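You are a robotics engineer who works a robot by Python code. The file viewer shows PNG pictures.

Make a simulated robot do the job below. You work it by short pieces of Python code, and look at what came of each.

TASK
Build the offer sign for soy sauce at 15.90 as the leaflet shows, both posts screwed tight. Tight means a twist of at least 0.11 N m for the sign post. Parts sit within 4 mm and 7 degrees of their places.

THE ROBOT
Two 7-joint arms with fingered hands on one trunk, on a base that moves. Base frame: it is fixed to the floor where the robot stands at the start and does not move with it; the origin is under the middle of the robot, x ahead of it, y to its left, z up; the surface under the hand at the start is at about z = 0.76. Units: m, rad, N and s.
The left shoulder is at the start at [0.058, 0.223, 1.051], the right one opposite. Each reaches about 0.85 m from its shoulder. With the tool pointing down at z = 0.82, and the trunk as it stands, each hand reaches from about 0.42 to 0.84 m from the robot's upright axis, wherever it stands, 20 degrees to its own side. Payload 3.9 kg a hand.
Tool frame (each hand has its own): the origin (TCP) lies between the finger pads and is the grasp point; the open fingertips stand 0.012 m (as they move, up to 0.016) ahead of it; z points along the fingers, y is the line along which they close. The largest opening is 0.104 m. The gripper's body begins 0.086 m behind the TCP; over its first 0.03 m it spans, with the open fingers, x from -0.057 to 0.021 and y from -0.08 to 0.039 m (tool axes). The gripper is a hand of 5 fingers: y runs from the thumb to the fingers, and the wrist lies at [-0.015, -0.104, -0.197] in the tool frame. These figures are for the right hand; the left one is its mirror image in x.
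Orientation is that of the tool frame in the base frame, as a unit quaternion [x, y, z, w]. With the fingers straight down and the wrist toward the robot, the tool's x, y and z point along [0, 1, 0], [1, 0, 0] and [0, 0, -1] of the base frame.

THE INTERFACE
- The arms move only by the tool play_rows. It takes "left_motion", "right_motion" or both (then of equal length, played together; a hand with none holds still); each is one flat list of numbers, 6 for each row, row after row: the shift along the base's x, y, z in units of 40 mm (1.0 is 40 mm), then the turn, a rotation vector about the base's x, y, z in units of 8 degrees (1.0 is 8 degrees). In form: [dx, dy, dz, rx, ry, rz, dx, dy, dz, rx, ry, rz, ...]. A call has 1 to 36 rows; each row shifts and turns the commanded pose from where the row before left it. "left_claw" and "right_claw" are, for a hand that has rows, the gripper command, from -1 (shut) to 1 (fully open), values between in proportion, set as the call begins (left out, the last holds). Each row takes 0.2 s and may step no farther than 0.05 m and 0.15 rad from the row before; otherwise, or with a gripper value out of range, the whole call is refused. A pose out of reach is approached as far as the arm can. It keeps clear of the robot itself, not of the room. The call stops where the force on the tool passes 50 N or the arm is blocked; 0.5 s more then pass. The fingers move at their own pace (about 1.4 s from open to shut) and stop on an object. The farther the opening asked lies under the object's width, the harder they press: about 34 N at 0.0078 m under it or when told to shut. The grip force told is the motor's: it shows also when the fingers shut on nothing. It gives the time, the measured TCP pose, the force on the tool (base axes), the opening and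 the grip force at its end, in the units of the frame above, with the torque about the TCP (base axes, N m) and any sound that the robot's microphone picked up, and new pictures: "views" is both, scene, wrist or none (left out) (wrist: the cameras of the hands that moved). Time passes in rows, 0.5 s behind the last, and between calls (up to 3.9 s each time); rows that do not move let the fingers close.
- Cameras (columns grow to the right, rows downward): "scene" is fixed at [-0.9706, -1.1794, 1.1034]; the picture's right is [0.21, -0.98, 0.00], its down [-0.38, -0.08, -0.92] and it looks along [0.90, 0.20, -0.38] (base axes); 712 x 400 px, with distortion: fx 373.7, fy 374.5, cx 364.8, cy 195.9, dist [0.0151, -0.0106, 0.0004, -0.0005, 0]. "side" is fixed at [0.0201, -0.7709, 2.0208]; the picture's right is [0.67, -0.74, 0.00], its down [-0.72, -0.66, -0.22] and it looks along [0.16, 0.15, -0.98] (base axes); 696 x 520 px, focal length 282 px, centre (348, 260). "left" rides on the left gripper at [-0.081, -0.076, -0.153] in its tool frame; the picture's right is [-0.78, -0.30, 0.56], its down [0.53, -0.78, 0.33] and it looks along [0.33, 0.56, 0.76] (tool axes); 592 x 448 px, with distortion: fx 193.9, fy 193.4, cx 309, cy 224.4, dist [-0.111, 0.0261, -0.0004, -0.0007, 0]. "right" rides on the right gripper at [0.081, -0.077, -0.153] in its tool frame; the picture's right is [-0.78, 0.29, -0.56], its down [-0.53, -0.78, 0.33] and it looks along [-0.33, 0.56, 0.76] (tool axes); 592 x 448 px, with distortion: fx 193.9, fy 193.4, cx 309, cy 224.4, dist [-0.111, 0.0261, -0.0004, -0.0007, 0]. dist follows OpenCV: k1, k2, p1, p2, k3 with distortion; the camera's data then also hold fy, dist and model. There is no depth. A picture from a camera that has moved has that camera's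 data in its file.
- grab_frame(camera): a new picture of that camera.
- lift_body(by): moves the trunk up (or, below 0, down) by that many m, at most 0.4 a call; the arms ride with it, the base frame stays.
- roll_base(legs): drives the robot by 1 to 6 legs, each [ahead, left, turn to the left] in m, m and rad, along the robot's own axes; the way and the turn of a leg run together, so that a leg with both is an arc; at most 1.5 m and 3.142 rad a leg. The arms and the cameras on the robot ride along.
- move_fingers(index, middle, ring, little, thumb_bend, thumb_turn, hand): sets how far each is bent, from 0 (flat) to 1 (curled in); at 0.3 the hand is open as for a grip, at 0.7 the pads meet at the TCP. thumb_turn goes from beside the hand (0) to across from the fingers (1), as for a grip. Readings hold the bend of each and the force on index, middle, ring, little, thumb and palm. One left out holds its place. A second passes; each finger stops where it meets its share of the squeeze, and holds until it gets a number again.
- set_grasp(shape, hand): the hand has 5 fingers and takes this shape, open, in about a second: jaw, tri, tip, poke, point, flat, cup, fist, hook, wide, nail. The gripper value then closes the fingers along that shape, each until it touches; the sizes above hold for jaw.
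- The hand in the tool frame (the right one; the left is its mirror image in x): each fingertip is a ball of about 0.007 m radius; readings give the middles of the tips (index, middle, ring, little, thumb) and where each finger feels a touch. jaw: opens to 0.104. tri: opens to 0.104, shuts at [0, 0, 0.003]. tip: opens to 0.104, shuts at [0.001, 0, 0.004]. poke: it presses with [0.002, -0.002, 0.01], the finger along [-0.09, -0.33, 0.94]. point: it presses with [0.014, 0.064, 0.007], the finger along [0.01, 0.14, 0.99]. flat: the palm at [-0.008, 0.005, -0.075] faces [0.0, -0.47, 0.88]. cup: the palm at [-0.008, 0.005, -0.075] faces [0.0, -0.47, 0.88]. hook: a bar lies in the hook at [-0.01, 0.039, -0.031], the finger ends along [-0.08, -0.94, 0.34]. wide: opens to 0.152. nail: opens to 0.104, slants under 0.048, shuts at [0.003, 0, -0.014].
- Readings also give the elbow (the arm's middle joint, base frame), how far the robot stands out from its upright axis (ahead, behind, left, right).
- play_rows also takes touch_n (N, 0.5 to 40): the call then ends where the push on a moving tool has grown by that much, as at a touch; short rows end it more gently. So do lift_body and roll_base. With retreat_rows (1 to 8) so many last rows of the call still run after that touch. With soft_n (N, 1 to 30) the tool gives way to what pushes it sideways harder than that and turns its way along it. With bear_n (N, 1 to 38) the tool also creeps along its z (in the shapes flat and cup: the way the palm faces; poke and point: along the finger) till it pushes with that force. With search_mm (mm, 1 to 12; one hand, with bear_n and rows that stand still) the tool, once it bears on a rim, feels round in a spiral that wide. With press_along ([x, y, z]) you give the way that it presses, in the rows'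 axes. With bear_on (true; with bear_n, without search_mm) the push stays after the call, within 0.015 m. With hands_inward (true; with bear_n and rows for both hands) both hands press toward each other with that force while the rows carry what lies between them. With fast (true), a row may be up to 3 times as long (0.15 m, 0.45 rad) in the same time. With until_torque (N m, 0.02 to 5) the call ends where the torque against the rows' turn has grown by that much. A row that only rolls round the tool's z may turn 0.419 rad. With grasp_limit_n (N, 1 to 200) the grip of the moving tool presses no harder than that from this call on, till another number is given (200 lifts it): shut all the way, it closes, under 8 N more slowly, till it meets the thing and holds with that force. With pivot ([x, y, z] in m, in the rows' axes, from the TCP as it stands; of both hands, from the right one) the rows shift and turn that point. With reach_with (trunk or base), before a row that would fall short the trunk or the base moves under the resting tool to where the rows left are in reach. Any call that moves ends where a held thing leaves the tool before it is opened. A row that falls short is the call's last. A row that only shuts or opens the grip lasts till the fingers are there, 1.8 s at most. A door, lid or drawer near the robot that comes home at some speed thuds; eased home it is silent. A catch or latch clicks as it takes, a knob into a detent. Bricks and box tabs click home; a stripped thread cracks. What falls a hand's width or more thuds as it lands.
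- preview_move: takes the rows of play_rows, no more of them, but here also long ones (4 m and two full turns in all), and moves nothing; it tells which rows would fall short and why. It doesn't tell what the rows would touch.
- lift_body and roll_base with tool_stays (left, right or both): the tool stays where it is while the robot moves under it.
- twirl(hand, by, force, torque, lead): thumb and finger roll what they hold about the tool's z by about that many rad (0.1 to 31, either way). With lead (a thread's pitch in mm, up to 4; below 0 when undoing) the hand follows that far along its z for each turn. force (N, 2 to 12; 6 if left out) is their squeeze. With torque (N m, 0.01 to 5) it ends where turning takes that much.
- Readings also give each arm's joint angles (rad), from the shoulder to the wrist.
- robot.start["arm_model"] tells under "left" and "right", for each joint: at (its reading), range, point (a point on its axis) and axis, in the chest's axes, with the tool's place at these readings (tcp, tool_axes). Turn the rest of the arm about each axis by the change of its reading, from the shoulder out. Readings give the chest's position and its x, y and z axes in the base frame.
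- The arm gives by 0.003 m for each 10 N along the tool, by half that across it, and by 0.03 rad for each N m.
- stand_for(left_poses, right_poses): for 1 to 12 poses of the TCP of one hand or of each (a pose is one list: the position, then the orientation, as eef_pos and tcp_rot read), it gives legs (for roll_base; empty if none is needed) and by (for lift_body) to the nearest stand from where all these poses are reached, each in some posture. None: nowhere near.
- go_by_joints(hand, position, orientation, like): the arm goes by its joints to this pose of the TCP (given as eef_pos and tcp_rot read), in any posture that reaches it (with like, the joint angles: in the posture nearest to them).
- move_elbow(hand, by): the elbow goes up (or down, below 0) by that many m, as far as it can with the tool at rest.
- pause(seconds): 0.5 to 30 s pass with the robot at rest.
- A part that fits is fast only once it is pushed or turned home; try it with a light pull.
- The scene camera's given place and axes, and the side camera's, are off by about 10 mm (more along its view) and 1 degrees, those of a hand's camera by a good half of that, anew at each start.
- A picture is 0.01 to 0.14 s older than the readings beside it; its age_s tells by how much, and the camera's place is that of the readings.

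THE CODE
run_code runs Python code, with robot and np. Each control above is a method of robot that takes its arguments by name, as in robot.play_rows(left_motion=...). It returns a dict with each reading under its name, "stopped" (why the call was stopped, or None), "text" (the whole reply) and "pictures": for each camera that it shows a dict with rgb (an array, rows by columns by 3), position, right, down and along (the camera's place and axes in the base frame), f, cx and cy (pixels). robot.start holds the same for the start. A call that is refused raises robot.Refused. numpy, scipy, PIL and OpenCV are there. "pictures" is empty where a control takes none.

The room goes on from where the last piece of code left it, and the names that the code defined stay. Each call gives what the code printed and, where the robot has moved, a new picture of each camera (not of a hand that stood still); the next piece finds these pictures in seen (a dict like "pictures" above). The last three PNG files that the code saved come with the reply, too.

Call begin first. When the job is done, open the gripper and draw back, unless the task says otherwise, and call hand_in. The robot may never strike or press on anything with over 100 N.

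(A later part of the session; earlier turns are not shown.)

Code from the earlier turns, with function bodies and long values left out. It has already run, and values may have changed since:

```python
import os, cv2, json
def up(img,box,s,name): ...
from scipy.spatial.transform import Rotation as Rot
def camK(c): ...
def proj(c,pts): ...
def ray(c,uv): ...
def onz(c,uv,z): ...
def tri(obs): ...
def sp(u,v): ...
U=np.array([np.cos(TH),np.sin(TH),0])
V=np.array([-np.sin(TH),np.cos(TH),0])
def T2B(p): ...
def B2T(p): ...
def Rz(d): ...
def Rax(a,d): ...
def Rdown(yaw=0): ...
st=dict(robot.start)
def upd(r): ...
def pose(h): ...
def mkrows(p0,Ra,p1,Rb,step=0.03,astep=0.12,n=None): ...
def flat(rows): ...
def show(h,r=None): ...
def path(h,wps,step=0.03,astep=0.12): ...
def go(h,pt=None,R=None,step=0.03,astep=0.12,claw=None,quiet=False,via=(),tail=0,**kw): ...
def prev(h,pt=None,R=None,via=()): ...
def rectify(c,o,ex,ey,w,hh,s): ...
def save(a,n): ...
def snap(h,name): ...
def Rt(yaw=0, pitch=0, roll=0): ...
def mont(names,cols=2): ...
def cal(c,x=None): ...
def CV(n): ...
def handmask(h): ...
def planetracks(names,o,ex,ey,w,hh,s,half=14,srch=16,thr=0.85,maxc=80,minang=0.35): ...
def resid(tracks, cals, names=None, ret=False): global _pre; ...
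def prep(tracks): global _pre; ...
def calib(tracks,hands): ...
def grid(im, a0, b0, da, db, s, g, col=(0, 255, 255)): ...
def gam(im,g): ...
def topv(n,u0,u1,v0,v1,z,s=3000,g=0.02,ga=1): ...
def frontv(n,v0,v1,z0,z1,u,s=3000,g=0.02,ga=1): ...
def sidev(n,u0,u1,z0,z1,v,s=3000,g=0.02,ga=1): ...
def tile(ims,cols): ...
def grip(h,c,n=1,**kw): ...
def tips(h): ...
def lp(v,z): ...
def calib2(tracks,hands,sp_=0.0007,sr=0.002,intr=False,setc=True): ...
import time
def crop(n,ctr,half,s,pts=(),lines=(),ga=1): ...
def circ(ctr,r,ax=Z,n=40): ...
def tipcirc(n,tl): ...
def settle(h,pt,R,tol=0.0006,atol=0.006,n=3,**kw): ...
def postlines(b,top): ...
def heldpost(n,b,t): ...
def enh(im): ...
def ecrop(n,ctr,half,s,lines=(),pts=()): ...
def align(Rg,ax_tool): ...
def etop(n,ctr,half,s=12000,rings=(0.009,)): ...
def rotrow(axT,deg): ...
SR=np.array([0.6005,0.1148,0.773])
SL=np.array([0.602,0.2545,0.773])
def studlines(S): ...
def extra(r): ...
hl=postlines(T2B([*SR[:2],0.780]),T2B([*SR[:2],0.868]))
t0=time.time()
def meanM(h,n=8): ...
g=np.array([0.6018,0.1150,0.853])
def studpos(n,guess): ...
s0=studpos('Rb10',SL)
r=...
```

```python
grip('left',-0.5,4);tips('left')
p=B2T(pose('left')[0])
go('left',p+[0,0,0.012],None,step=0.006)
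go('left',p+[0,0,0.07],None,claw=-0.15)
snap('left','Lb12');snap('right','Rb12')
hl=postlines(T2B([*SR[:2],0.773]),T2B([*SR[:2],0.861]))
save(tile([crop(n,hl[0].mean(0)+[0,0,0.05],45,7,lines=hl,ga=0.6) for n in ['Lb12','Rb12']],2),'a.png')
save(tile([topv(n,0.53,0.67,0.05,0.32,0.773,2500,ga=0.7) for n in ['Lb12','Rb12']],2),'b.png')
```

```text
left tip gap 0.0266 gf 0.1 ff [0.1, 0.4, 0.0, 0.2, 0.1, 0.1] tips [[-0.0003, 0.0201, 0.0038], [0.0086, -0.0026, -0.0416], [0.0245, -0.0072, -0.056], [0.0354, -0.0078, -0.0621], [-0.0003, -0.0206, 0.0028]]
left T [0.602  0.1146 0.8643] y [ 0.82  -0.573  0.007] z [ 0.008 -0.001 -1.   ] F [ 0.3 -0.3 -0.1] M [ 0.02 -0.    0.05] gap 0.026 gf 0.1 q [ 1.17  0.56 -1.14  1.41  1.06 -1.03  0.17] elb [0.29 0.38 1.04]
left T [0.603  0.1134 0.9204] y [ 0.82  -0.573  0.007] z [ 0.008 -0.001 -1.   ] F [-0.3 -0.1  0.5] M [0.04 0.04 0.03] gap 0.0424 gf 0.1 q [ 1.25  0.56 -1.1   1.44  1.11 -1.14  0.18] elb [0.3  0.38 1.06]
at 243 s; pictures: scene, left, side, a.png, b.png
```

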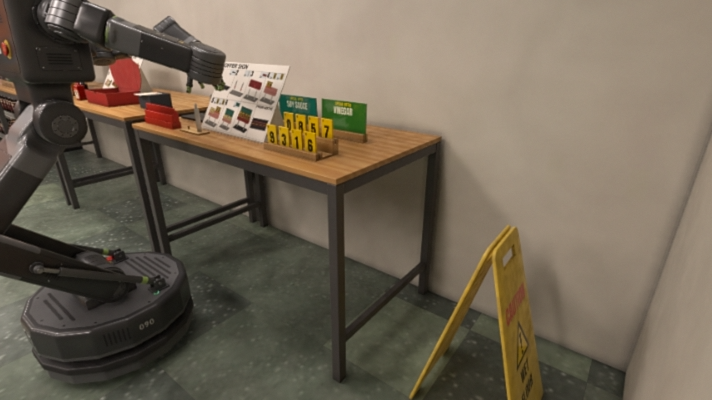

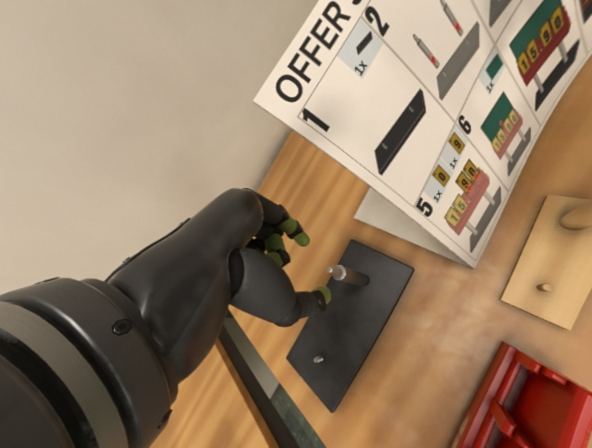

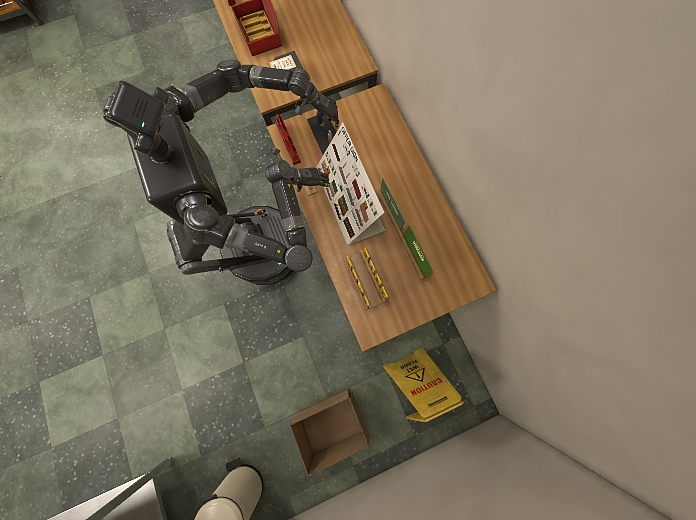

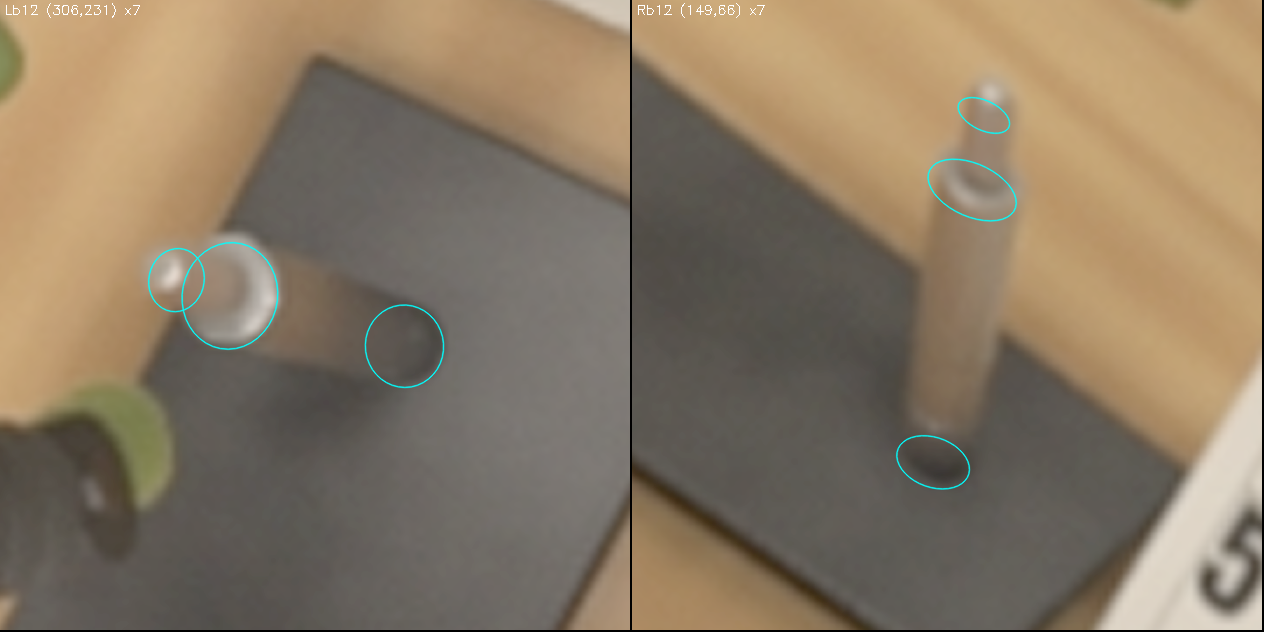

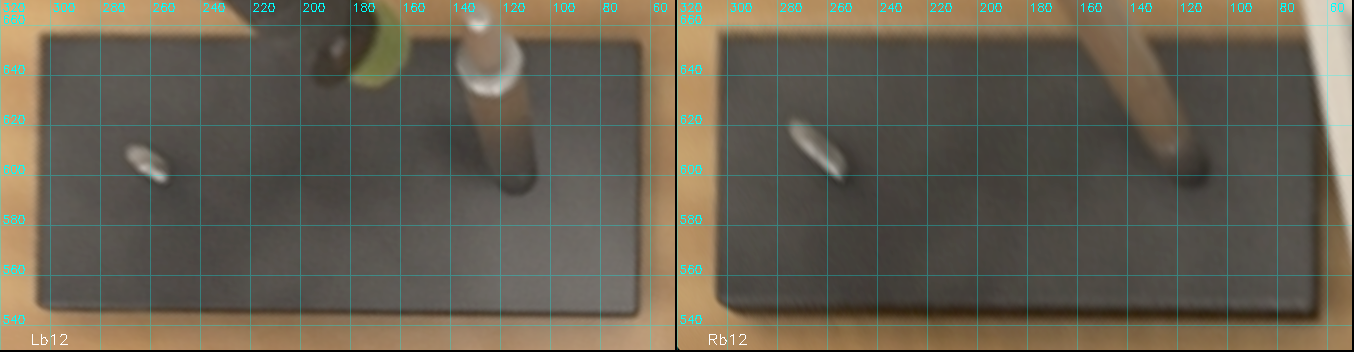

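```python
go('right',[0.40,-0.36,0.95],Rt(10))
PB=np.array([0.4220,-0.0537,0.856])
Rg=Rt(-25,2.5)
prev('left',[0.423,-0.054,0.8445],Rg,via=[([0.46,0.10,0.94],Rg),([0.423,-0.054,0.93],Rg)])
go('left',[0.423,-0.054,0.905],Rg,via=[([0.46,0.10,0.94],Rg),([0.423,-0.054,0.93],Rg)],claw=-0.2)
settle('left',[0.423,-0.054,0.905],Rg)
snap('left','Lc0');snap('right','Rc0')
pl=postlines(T2B([*PB[:2],0.768]),T2B(PB))
save(tile([crop(n,T2B([*PB[:2],0.83]),45,7,lines=pl) for n in ['Lc0','Rc0']],2),'a.png')
```

```text
right T [ 0.3991 -0.3591  0.9484] y [0.985 0.171 0.005] z [ 0.005  0.004 -1.   ] F [-1.6  0.7  0.1] M [ 0.03 -0.02  0.  ] gap 0.1037 gf 0.0 q [ 0.92  1.58 -0.9   2.2   1.23 -0.96  0.56] elb [ 0.04 -0.55  1.16]
every row is in reach
left fingertips at the last pose, as now bent (base frame): [[0.381, -0.244, 0.842], [0.365, -0.211, 0.892], [0.374, -0.198, 0.901], [0.382, -0.19, 0.906], [0.342, -0.199, 0.841]]
left T [ 0.4205 -0.0538  0.9044] y [ 0.904 -0.425  0.044] z [ 0.039 -0.02  -0.999] F [-0.5 -0.6 -0.3] M [-0.    0.01  0.  ] gap 0.0423 gf 0.0 q [ 1.15  0.31 -1.3   2.01  0.58 -1.53  1.07] elb [0.31 0.3  1.02]
left T [ 0.4201 -0.0541  0.9049] y [ 0.908 -0.417  0.044] z [ 0.04  -0.02  -0.999] F [-0.5 -0.2 -1. ] M [ 0.02 -0.   -0.01] gap 0.0423 gf 0.1 q [ 1.15  0.3  -1.3   2.01  0.58 -1.54  1.08] elb [0.31 0.3  1.02]
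at 250 s; pictures: scene, right, left, side, a.png
```

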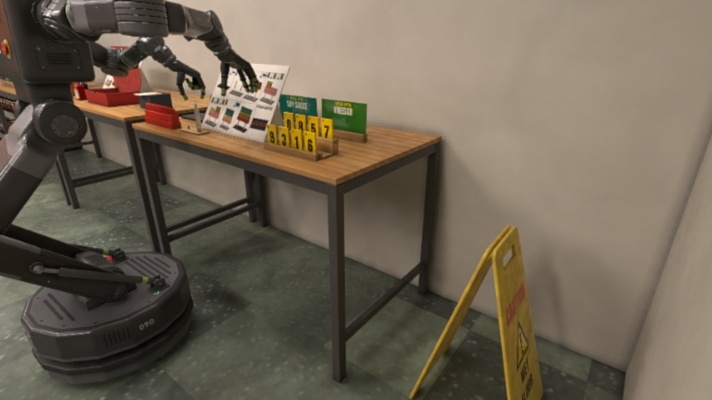

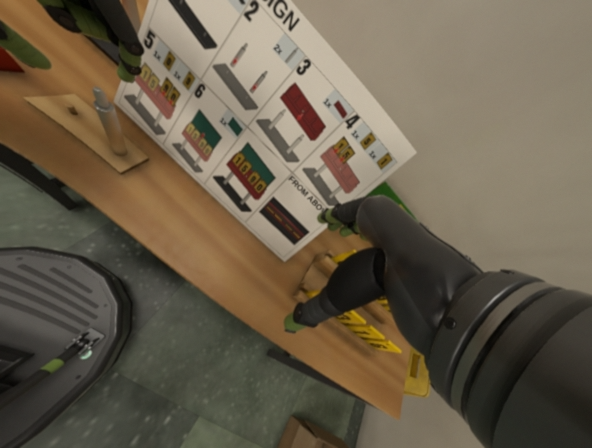

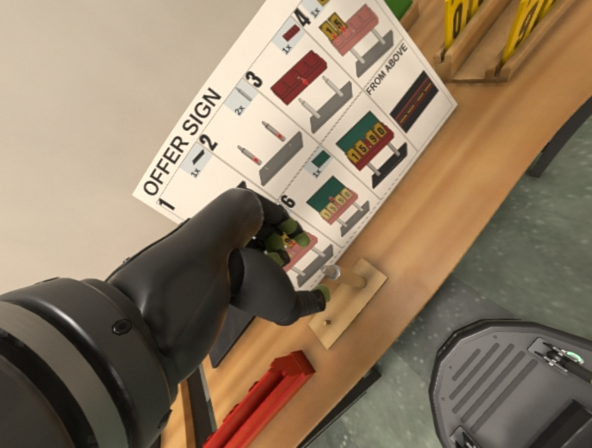

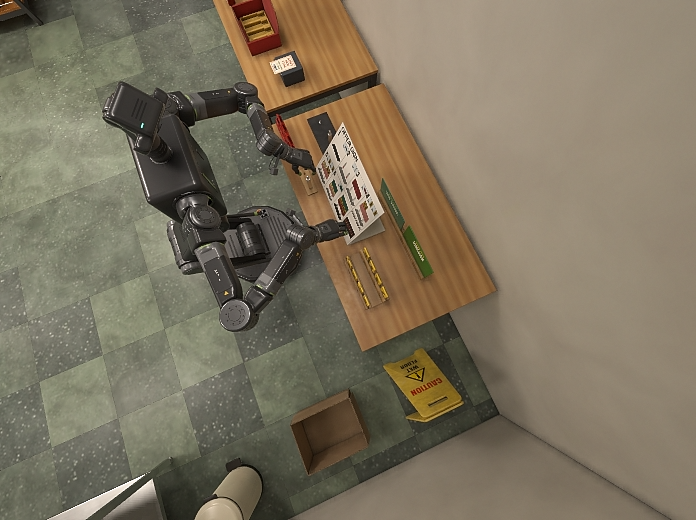

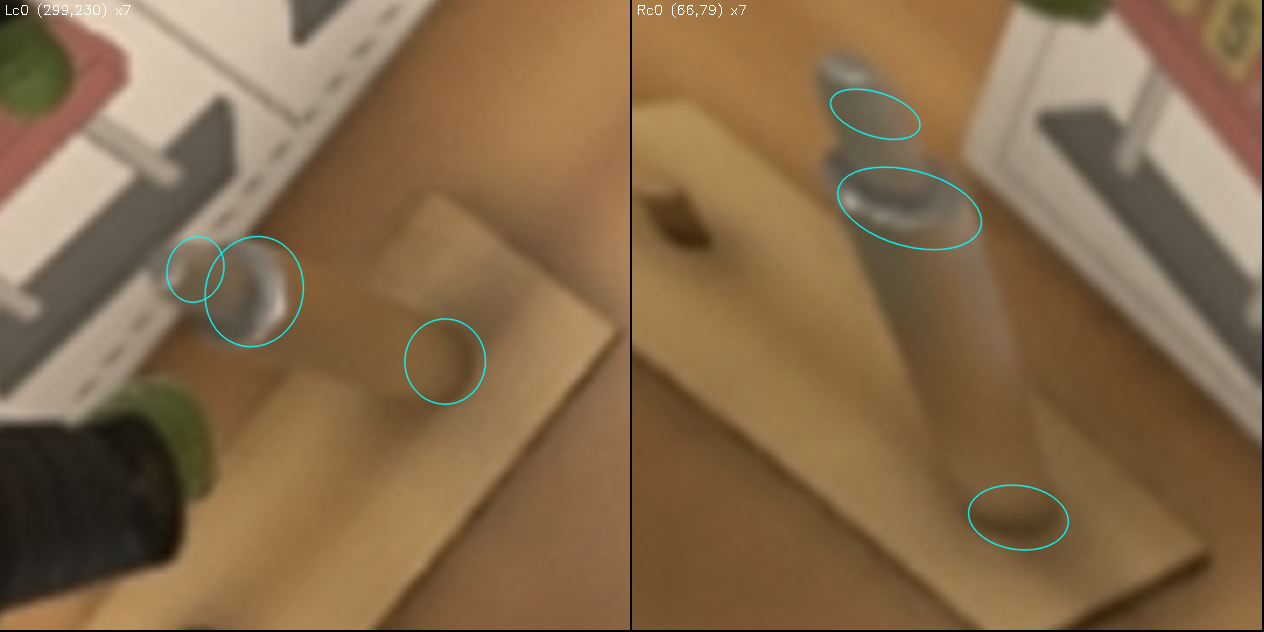

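```python
def settle(h,pt,R,tol=0.0009,atol=0.008,n=5,gain=0.55,**kw):
    pt=np.asarray(pt,float)
    for i in range(n):
        p,Rm=pose(h);e=pt-B2T(p);rv=Rot.from_matrix(R@Rm.T).as_rotvec()
        if np.linalg.norm(e)<tol and np.linalg.norm(rv)<atol: break
        k=gain if np.linalg.norm(e)<0.005 else 1
        ka=gain if np.linalg.norm(rv)<0.02 else 1
        r=go(h,B2T(p)+e*k,Rot.from_rotvec(rv*ka).as_matrix()@Rm,quiet=True,**kw)
        if r['stopped']: print('STOP',r['stopped']);break
    show(h)
PB=np.array([0.4222,-0.0526,0.857]);pl=postlines(T2B([*PB[:2],0.768]),T2B(PB))
g=np.array([*PB[:2],0.8462])+B2T(Rg@np.array([0.0005,0.0010,0]));print(g)
go('left',g+[0,0,0.045],Rg);settle('left',g+[0,0,0.045],Rg)
go('left',g,Rg,step=0.008,touch_n=4);settle('left',g,Rg)
snap('left','Lc1');snap('right','Rc1')
r=grip('left',-1,10,grasp_limit_n=10);show('left',r);tips('left');print(st['left_touch'])
snap('left','Lc2');snap('right','Rc2')
save(tile([crop(n,T2B([*PB[:2],0.83]),50,6,lines=pl) for n in ['Lc1','Rc1','Lc2','Rc2']],2),'a.png')
```

```text
[ 0.4233 -0.0526  0.8462]
left T [ 0.4237 -0.0514  0.8901] y [ 0.905 -0.423  0.039] z [ 0.038 -0.01  -0.999] F [-0.3  0.1  0.1] M [ 0.    0.   -0.01] gap 0.0423 gf 0.0 q [ 1.14  0.31 -1.31  1.99  0.56 -1.51  1.06] elb [0.31 0.31 1.02]
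left T [ 0.4238 -0.0519  0.8913] y [ 0.905 -0.423  0.038] z [ 0.032 -0.021 -0.999] F [ 0.2 -0.7  0.3] M [-0.01  0.01  0.01] gap 0.0423 gf 0.1 q [ 1.13  0.32 -1.31  2.    0.56 -1.51  1.07] elb [0.31 0.31 1.01]
left T [ 0.4236 -0.0544  0.8467] y [ 0.905 -0.423  0.044] z [ 0.041 -0.016 -0.999] F [-0.5 -0.   0.4] M [ 0.04  0.01 -0.01] gap 0.0423 gf 0.0 q [ 1.07  0.32 -1.38  1.95  0.47 -1.43  1.09] elb [0.3  0.31 0.99]
left T [ 0.4226 -0.0527  0.8466] y [ 0.905 -0.423  0.044] z [ 0.041 -0.016 -0.999] F [ 0.2 -0.2 -1. ] M [-0.01 -0.    0.02] gap 0.0423 gf 0.0 q [ 1.07  0.33 -1.38  1.95  0.47 -1.42  1.09] elb [0.3  0.31 0.99]
left T [ 0.4225 -0.0527  0.8465] y [ 0.905 -0.423  0.044] z [ 0.041 -0.016 -0.999] F [-0.2  0.8 -1.1] M [-0.04  0.01 -0.02] gap 0.0103 gf 9.6 q [ 1.07  0.33 -1.38  1.95  0.47 -1.43  1.09] elb [0.3  0.31 0.99]
left tip gap 0.0103 gf 9.6 ff [9.3, 0.0, 0.0, 0.0, 9.7, 0.1] tips [[-0.0008, 0.0109, 0.0038], [0.0094, -0.0025, -0.0591], [0.0251, -0.004, -0.0655], [0.0376, -0.0058, -0.0696], [0.0001, -0.016, 0.0034]]
[[-0.0021, 0.0063, 0.0041], None, None, None, [-0.0009, -0.0114, 0.0028]]
at 259 s; pictures: scene, left, side, a.png
```

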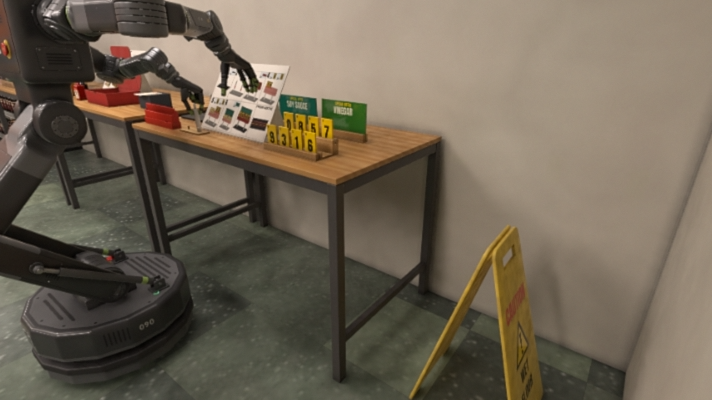

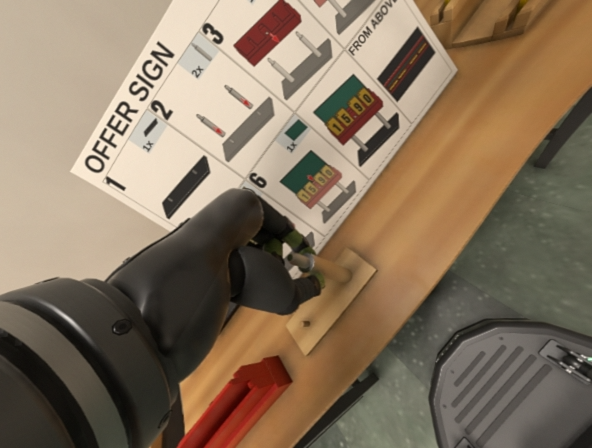

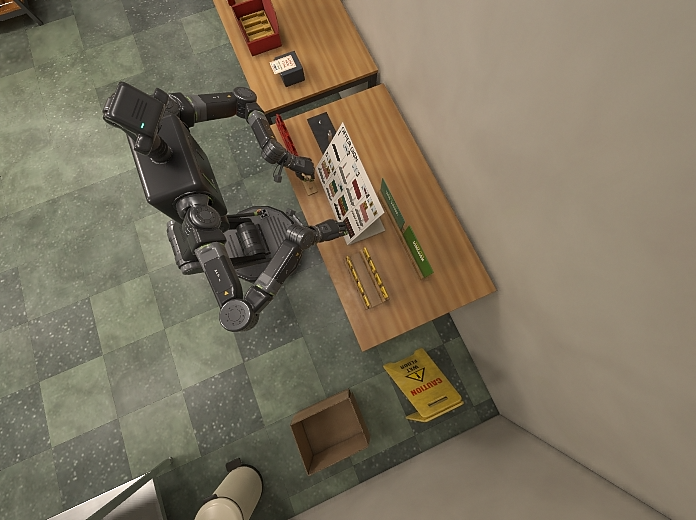

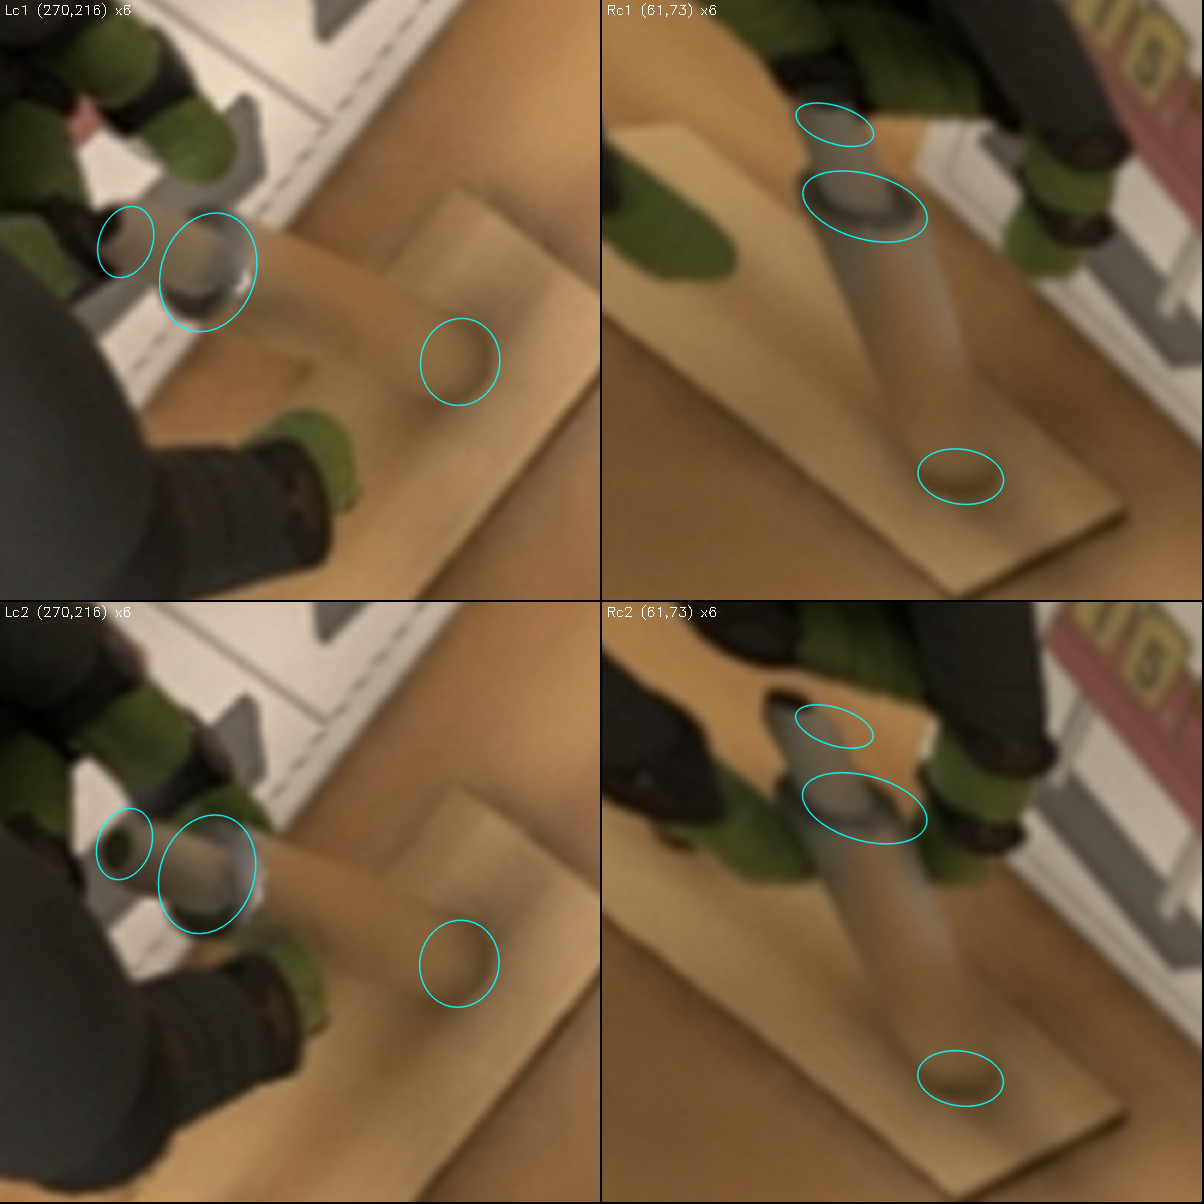

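```python
p=B2T(pose('left')[0])
go('left',p+B2T(Rg@np.array([0.0005,0.002,0])),None)
for i in range(6):
    r=upd(robot.play_rows(left_motion=[0,0,0.08,0,0,0]+[0.]*12))
    print(B2T(st['left_eef_pos']),'mean',B2T(st['left_mean force']).round(2),st['left_touch'][0],st['left_touch'][4])
    if abs(st['left_mean force'][2])>4: break
snap('left','Lc3');snap('right','Rc3')
dz=B2T(st['left_eef_pos'])[2]-g[2]
save(tile([crop(n,T2B([*PB[:2],0.84]),55,5,lines=[l+[0,0,dz] for l in pl]) for n in ['Lc3','Rc3']],2),'a.png')
```

```text
left T [ 0.4251 -0.0517  0.8448] y [ 0.906 -0.421  0.042] z [ 0.039 -0.014 -0.999] F [ 0.5 -0.6  0.2] M [ 0.01  0.01 -0.01] gap 0.0106 gf 9.9 q [ 1.07  0.33 -1.38  1.95  0.47 -1.42  1.08] elb [0.3  0.31 0.99]
[ 0.4256 -0.0527  0.8488] mean [-0.46  0.19  0.22] [-0.0016, 0.007, 0.0037] [-0.0019, -0.0115, 0.0033]
[ 0.4257 -0.0523  0.8523] mean [-0.09 -0.09 -0.56] [-0.0023, 0.0074, 0.0047] [-0.0005, -0.0108, 0.0027]
[ 0.4249 -0.0536  0.8554] mean [-0.41  0.35 -1.31] [-0.002, 0.0069, 0.0034] [-0.0002, -0.0115, 0.0035]
[ 0.4235 -0.0527  0.8578] mean [-0.05  0.13 -0.36] [-0.0017, 0.007, 0.0036] [-0.0018, -0.0097, 0.0034]
[ 0.4253 -0.0535  0.8615] mean [ 0.42 -0.15 -0.48] [-0.0016, 0.0058, 0.0038] [-0.0011, -0.011, 0.0027]
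[ 0.4251 -0.0539  0.8641] mean [ 0.03  0.21 -0.72] [-0.0017, 0.0051, 0.0039] [0.0, -0.0108, 0.0032]
at 264 s; pictures: scene, left, side, a.png
```

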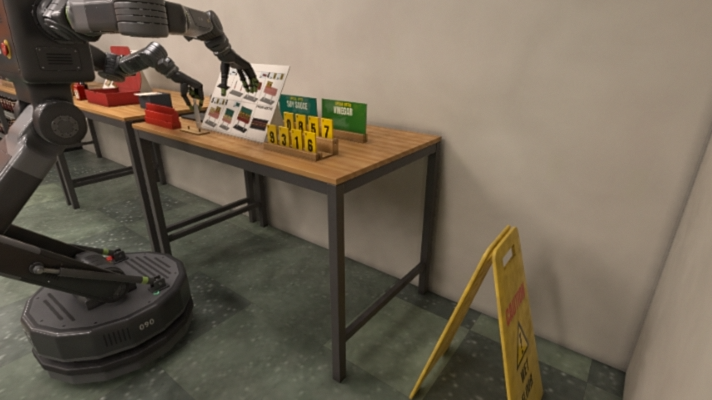

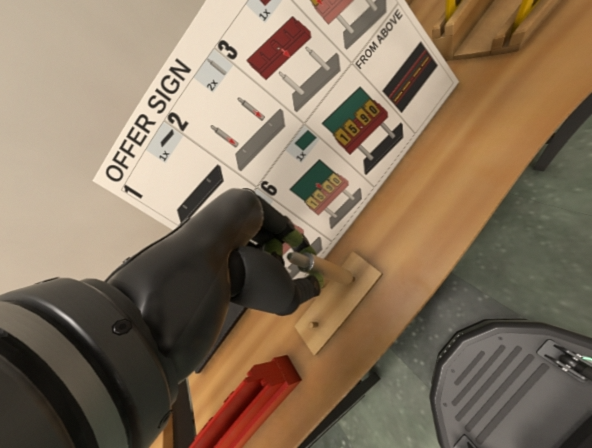

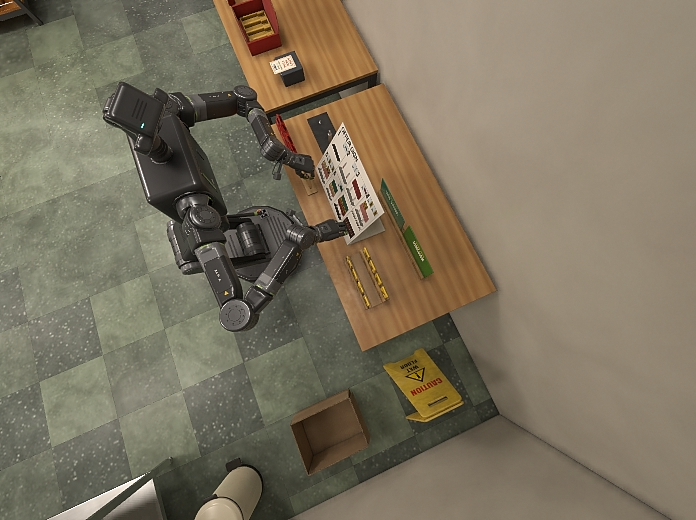

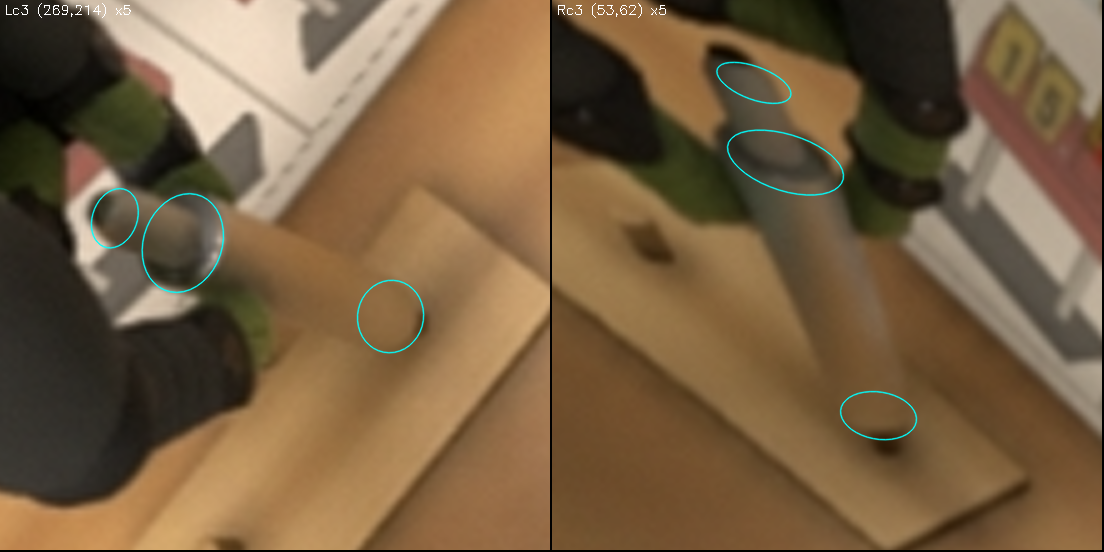

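```python
Rg=Rt(-10,2.5)
r=go('left',[0.602,0.2545,0.888],Rg,via=[([0.425,-0.053,0.945],None),([0.47,0.10,0.955],None),([0.53,0.2545,0.955],Rg),([0.602,0.2545,0.93],None)],step=0.025);tips('left');print(st['left_touch'])
go('right',[0.42,-0.06,0.94],Rt(10),via=[([0.41,-0.2,0.95],Rt(10))])
snap('left','Ld2');snap('right','Rd2');tips('left');print(st['left_touch'])
bt=np.array([-0.001,-0.0048,0.076]);tp_=np.array([-0.0012,-0.002,-0.012])
hl=heldpost('Ld2',bt,tp_)
save(tile([crop(n,hl[0].mean(0)+[0,0,0.035],50,6,lines=hl+studlines(SL),ga=0.7) for n in ['Ld2','Rd2']],2),'a.png')
```

```text
left T [0.6029 0.2552 0.8913] y [ 0.984 -0.171  0.045] z [ 0.044 -0.009 -0.999] F [-0.1  0.2 -0.6] M [-0.01 -0.02  0.01] gap 0.0093 gf 10.0 q [ 1.1   0.82 -1.03  1.56  0.9  -1.08  0.51] elb [0.24 0.45 1.05]
left tip gap 0.0093 gf 10.0 ff [9.0, 0.0, 0.0, 0.1, 9.2, 0.0] tips [[-0.0012, 0.0105, 0.0052], [0.0094, -0.0025, -0.0591], [0.0251, -0.004, -0.0655], [0.0376, -0.0058, -0.0696], [0.0003, -0.0162, 0.0021]]
[[-0.0019, 0.006, 0.004], None, None, None, [-0.001, -0.0111, 0.0034]]
right T [ 0.4187 -0.0618  0.9402] y [ 0.984  0.18  -0.002] z [-0.    -0.009 -1.   ] F [0.4 0.1 0.4] M [-0.01  0.04  0.  ] gap 0.1037 gf 0.0 q [ 1.17  0.55 -1.16  2.2   0.71 -1.73  1.19] elb [ 0.29 -0.38  1.04]
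left tip gap 0.0093 gf 10.1 ff [9.0, 0.0, 0.1, 0.1, 9.2, 0.0] tips [[-0.0012, 0.0105, 0.0052], [0.0094, -0.0025, -0.0591], [0.0251, -0.004, -0.0655], [0.0376, -0.0058, -0.0696], [0.0003, -0.0162, 0.0021]]
[[-0.0019, 0.0057, 0.0051], None, None, None, [-0.0006, -0.011, 0.0027]]
at 273 s; pictures: scene, right, left, side, a.png
```

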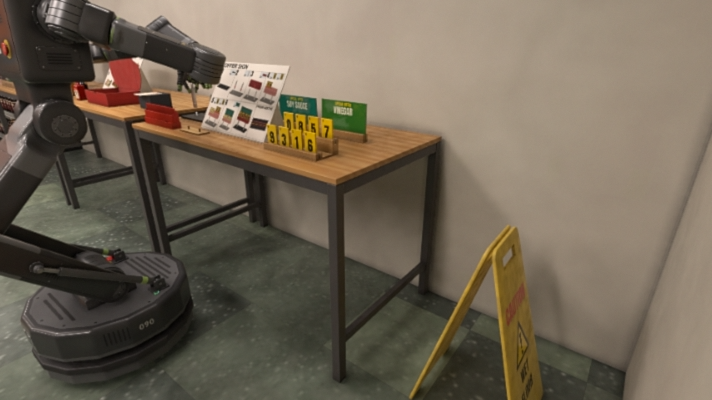

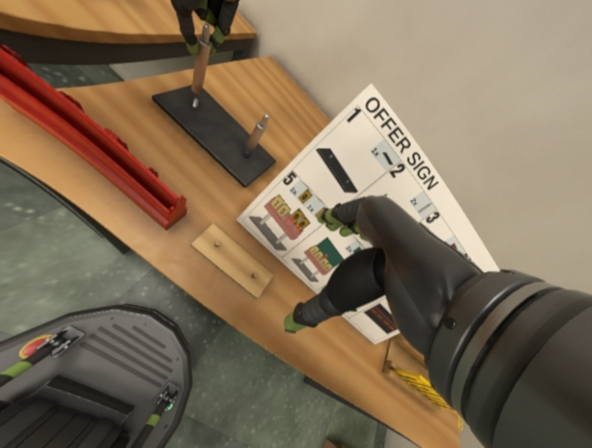

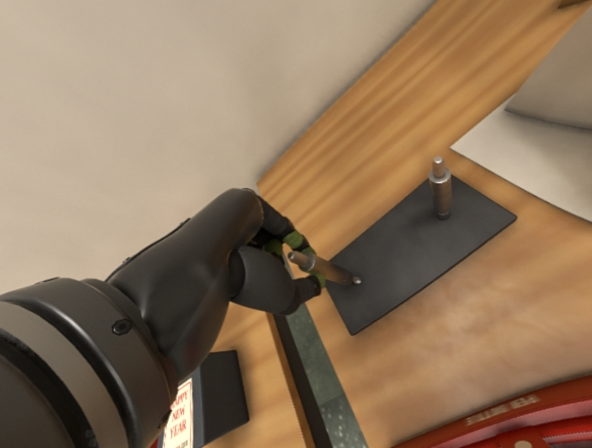

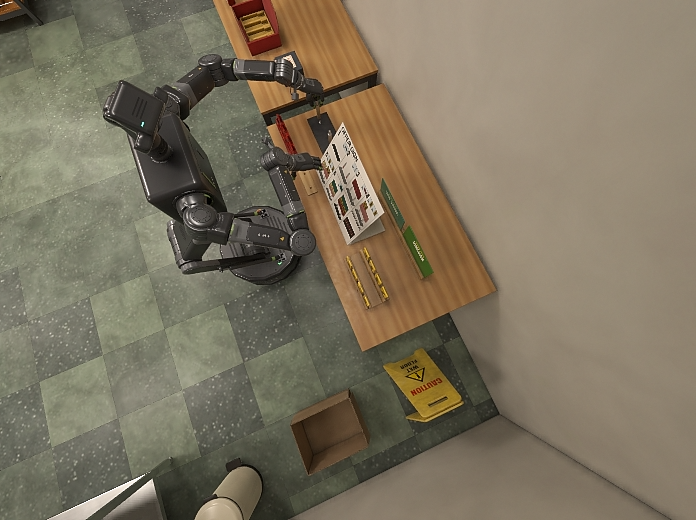

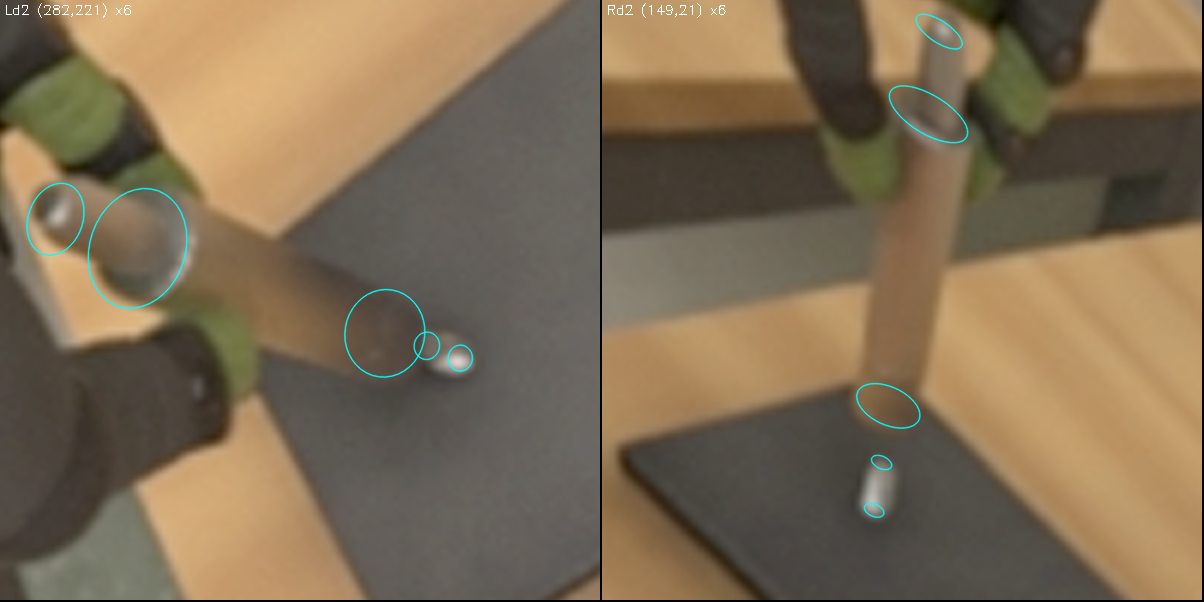

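```python
bt=np.array([-0.001,-0.006,0.078]);tp_=np.array([-0.002,-0.0015,-0.010])
SL=np.array([0.6016,0.2545,0.773])
R1=align(Rt(-10),bt-tp_)
tgt=SL+[0,0,0.025]-B2T(R1@bt);print(tgt)
go('left',tgt,R1,step=0.01);settle('left',tgt,R1)
snap('left','Ld3');snap('right','Rd3')
p=B2T(pose('left')[0])
r=go('left',p+[0,0,-0.026],None,step=0.002,touch_n=2.5);tips('left');print(st['left_touch'])
snap('left','Ld4');snap('right','Rd4')
fz=B2T(pose('left')[0]+pose('left')[1]@bt);print('foot',fz)
hl=postlines(T2B([*SL[:2],fz[2]]),T2B([*SL[:2],fz[2]+0.089]))
save(tile([crop(n,hl[0].mean(0)+[0,0,0.04],45,7,lines=hl+studlines(SL),ga=0.7) for n in ['Ld4','Rd4']],2),'a.png')
save(tile([etop(n,[*SL[:2],0.798],0.022) for n in ['Ld3','Rd3']],2),'b.png')
```

```text
[0.6039 0.256  0.8762]
left T [0.6026 0.2558 0.876 ] y [ 0.983 -0.178  0.052] z [ 0.048 -0.023 -0.999] F [ 1.3 -0.1 -0.5] M [ 0.    0.02 -0.04] gap 0.0093 gf 9.6 q [ 1.07  0.82 -1.03  1.55  0.9  -1.04  0.5 ] elb [0.23 0.45 1.04]
left T [0.6034 0.2556 0.8763] y [ 0.984 -0.172  0.051] z [ 0.047 -0.024 -0.999] F [-0.3 -0.1 -1.6] M [ 0.01 -0.01  0.01] gap 0.0093 gf 10.1 q [ 1.07  0.82 -1.03  1.54  0.89 -1.04  0.51] elb [0.24 0.45 1.04]
left T [0.6049 0.2568 0.8565] y [ 0.984 -0.172  0.051] z [ 0.047 -0.024 -0.999] F [ 1.9  1.4 -1.4] M [-0.01 -0.   -0.01] gap 0.009 gf 9.7 q [ 1.06  0.81 -1.06  1.52  0.88 -1.    0.52] elb [0.23 0.45 1.04]
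  STOPPED: stopped in row 11 (left hand): the force on the tool changed by as much as was asked; the commanded pose now lies on the row's line, as far along as the tool got
left tip gap 0.009 gf 9.7 ff [9.6, 0.0, 0.0, 0.0, 8.7, 0.0] tips [[-0.0007, 0.0103, 0.0058], [0.0094, -0.0025, -0.0591], [0.0251, -0.004, -0.0655], [0.0376, -0.0058, -0.0696], [-0.001, -0.0159, 0.0022]]
[[-0.0024, 0.0068, 0.0053], None, None, None, [-0.0029, -0.0102, 0.0032]]
foot [0.6025 0.255  0.7783]
at 278 s; pictures: scene, left, side, a.png, b.png
```

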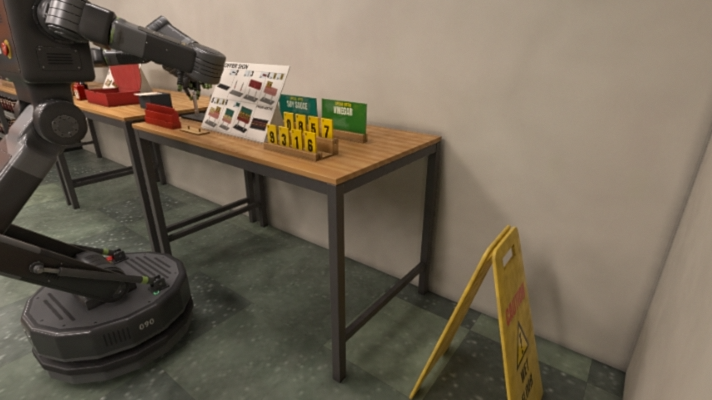

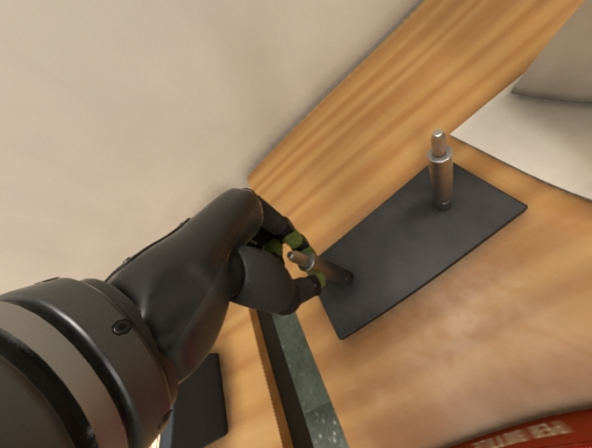

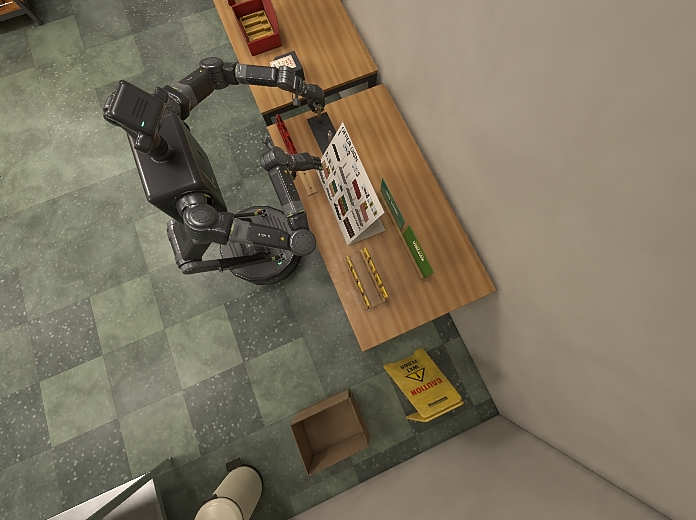

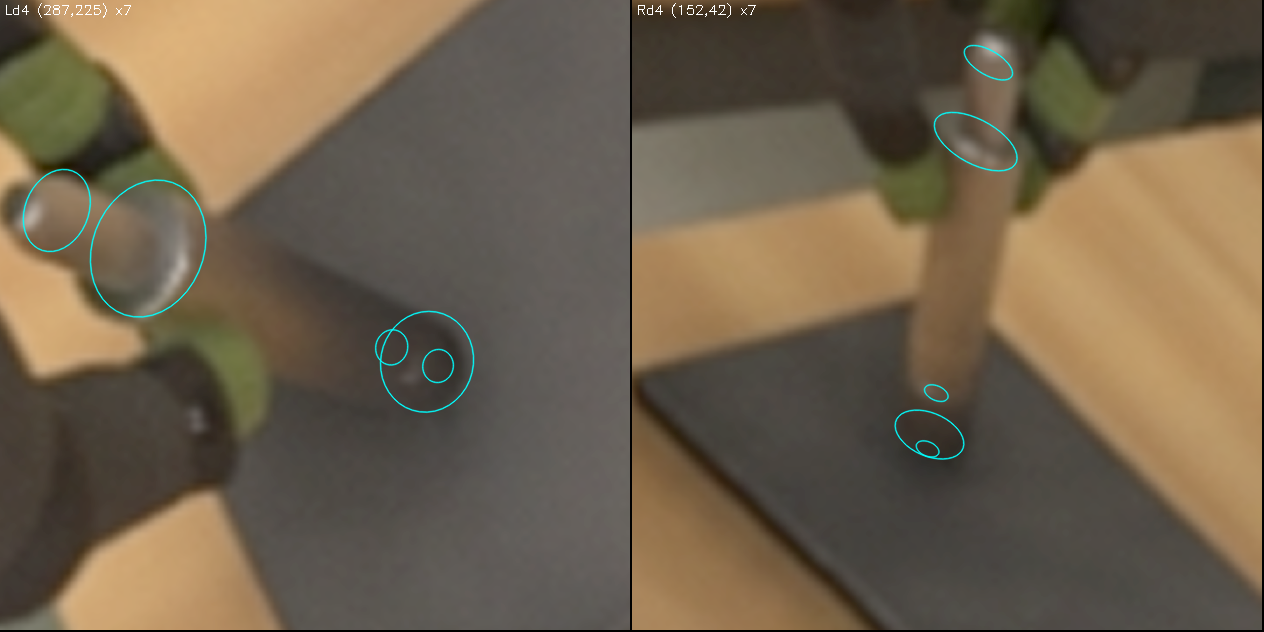

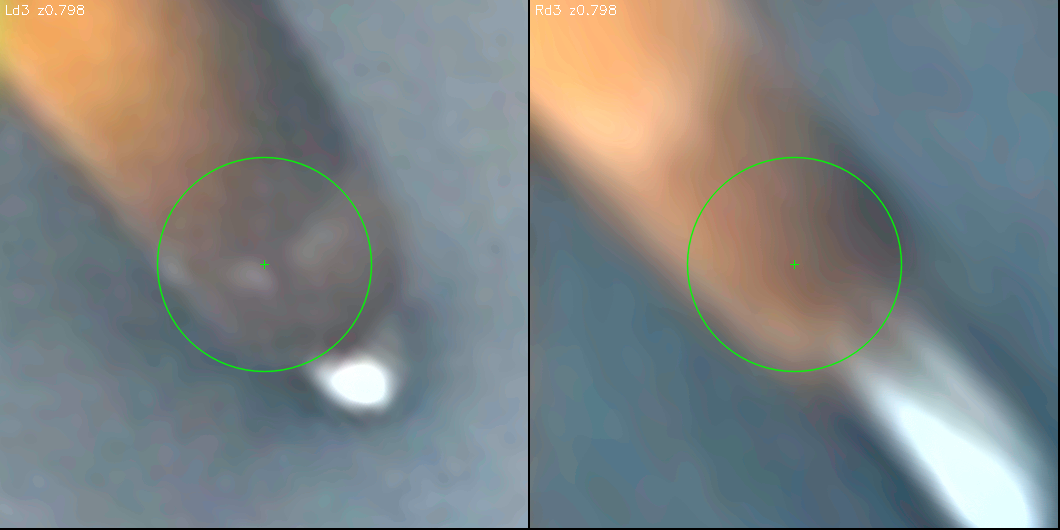

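```python
grip('left',-0.4,5);tips('left')
g=np.array([0.6028,0.2550,0.860])
go('left',g,Rt(0),step=0.003,astep=0.05);settle('left',g,Rt(0))
snap('left','Ld6');snap('right','Rd6')
r=upd(robot.twirl(hand='left',by=17,force=6,torque=0.06,lead=1.8));show('left',r);tips('left');extra(r)
snap('left','Ld7');snap('right','Rd7')
hl=postlines(T2B([*SL[:2],0.773]),T2B([*SL[:2],0.862]))
save(tile([crop(n,hl[0].mean(0)+[0,0,0.05],45,7,lines=hl,ga=0.6) for n in ['Ld6','Rd6','Ld7','Rd7']],2),'a.png')
```

```text
left tip gap 0.0303 gf 0.1 ff [0.1, 0.1, 0.0, 0.0, 0.0, 0.0] tips [[-0.0004, 0.0235, 0.0037], [0.009, -0.0032, -0.047], [0.0255, -0.0066, -0.0565], [0.0366, -0.0082, -0.0614], [-0.0006, -0.0247, 0.003]]
left T [0.6033 0.2553 0.86  ] y [1.    0.007 0.001] z [ 0.     0.004 -1.   ] F [ 0.8  1.1 -0.9] M [-0.04  0.01  0.03] gap 0.0303 gf 0.1 q [ 1.08  0.76 -1.06  1.52  0.77 -1.16  0.72] elb [0.25 0.44 1.03]
left T [0.6033 0.2553 0.86  ] y [1.    0.007 0.001] z [ 0.     0.004 -1.   ] F [ 0.8  1.1 -0.9] M [-0.04  0.01  0.03] gap 0.0303 gf 0.1 q [ 1.08  0.76 -1.06  1.52  0.77 -1.16  0.72] elb [0.25 0.44 1.03]
left T [0.6023 0.2538 0.8539] y [1.    0.014 0.007] z [ 0.007  0.003 -1.   ] F [-0.6  0.4  0.9] M [-0.04 -0.02 -0.02] gap 0.036 gf 0.1 q [ 1.06  0.76 -1.05  1.53  0.75 -1.15  0.73] elb [0.24 0.44 1.03]
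  STOPPED: the twist at the wrist rose to the torque asked for
left tip gap 0.036 gf 0.1 ff [0.0, 0.4, 0.0, 0.0, 0.1, 0.0] tips [[-0.0006, 0.0261, 0.0038], [0.009, -0.0032, -0.047], [0.025, -0.0069, -0.0553], [0.036, -0.0087, -0.0619], [0.0, -0.0259, 0.0033]]
['time_s: 345.4', 'fingers rolled: 16.86', 'strokes: 26', 'stopped: the twist at the wrist rose to the torque asked for']
at 345 s; pictures: scene, left, side, a.png
```

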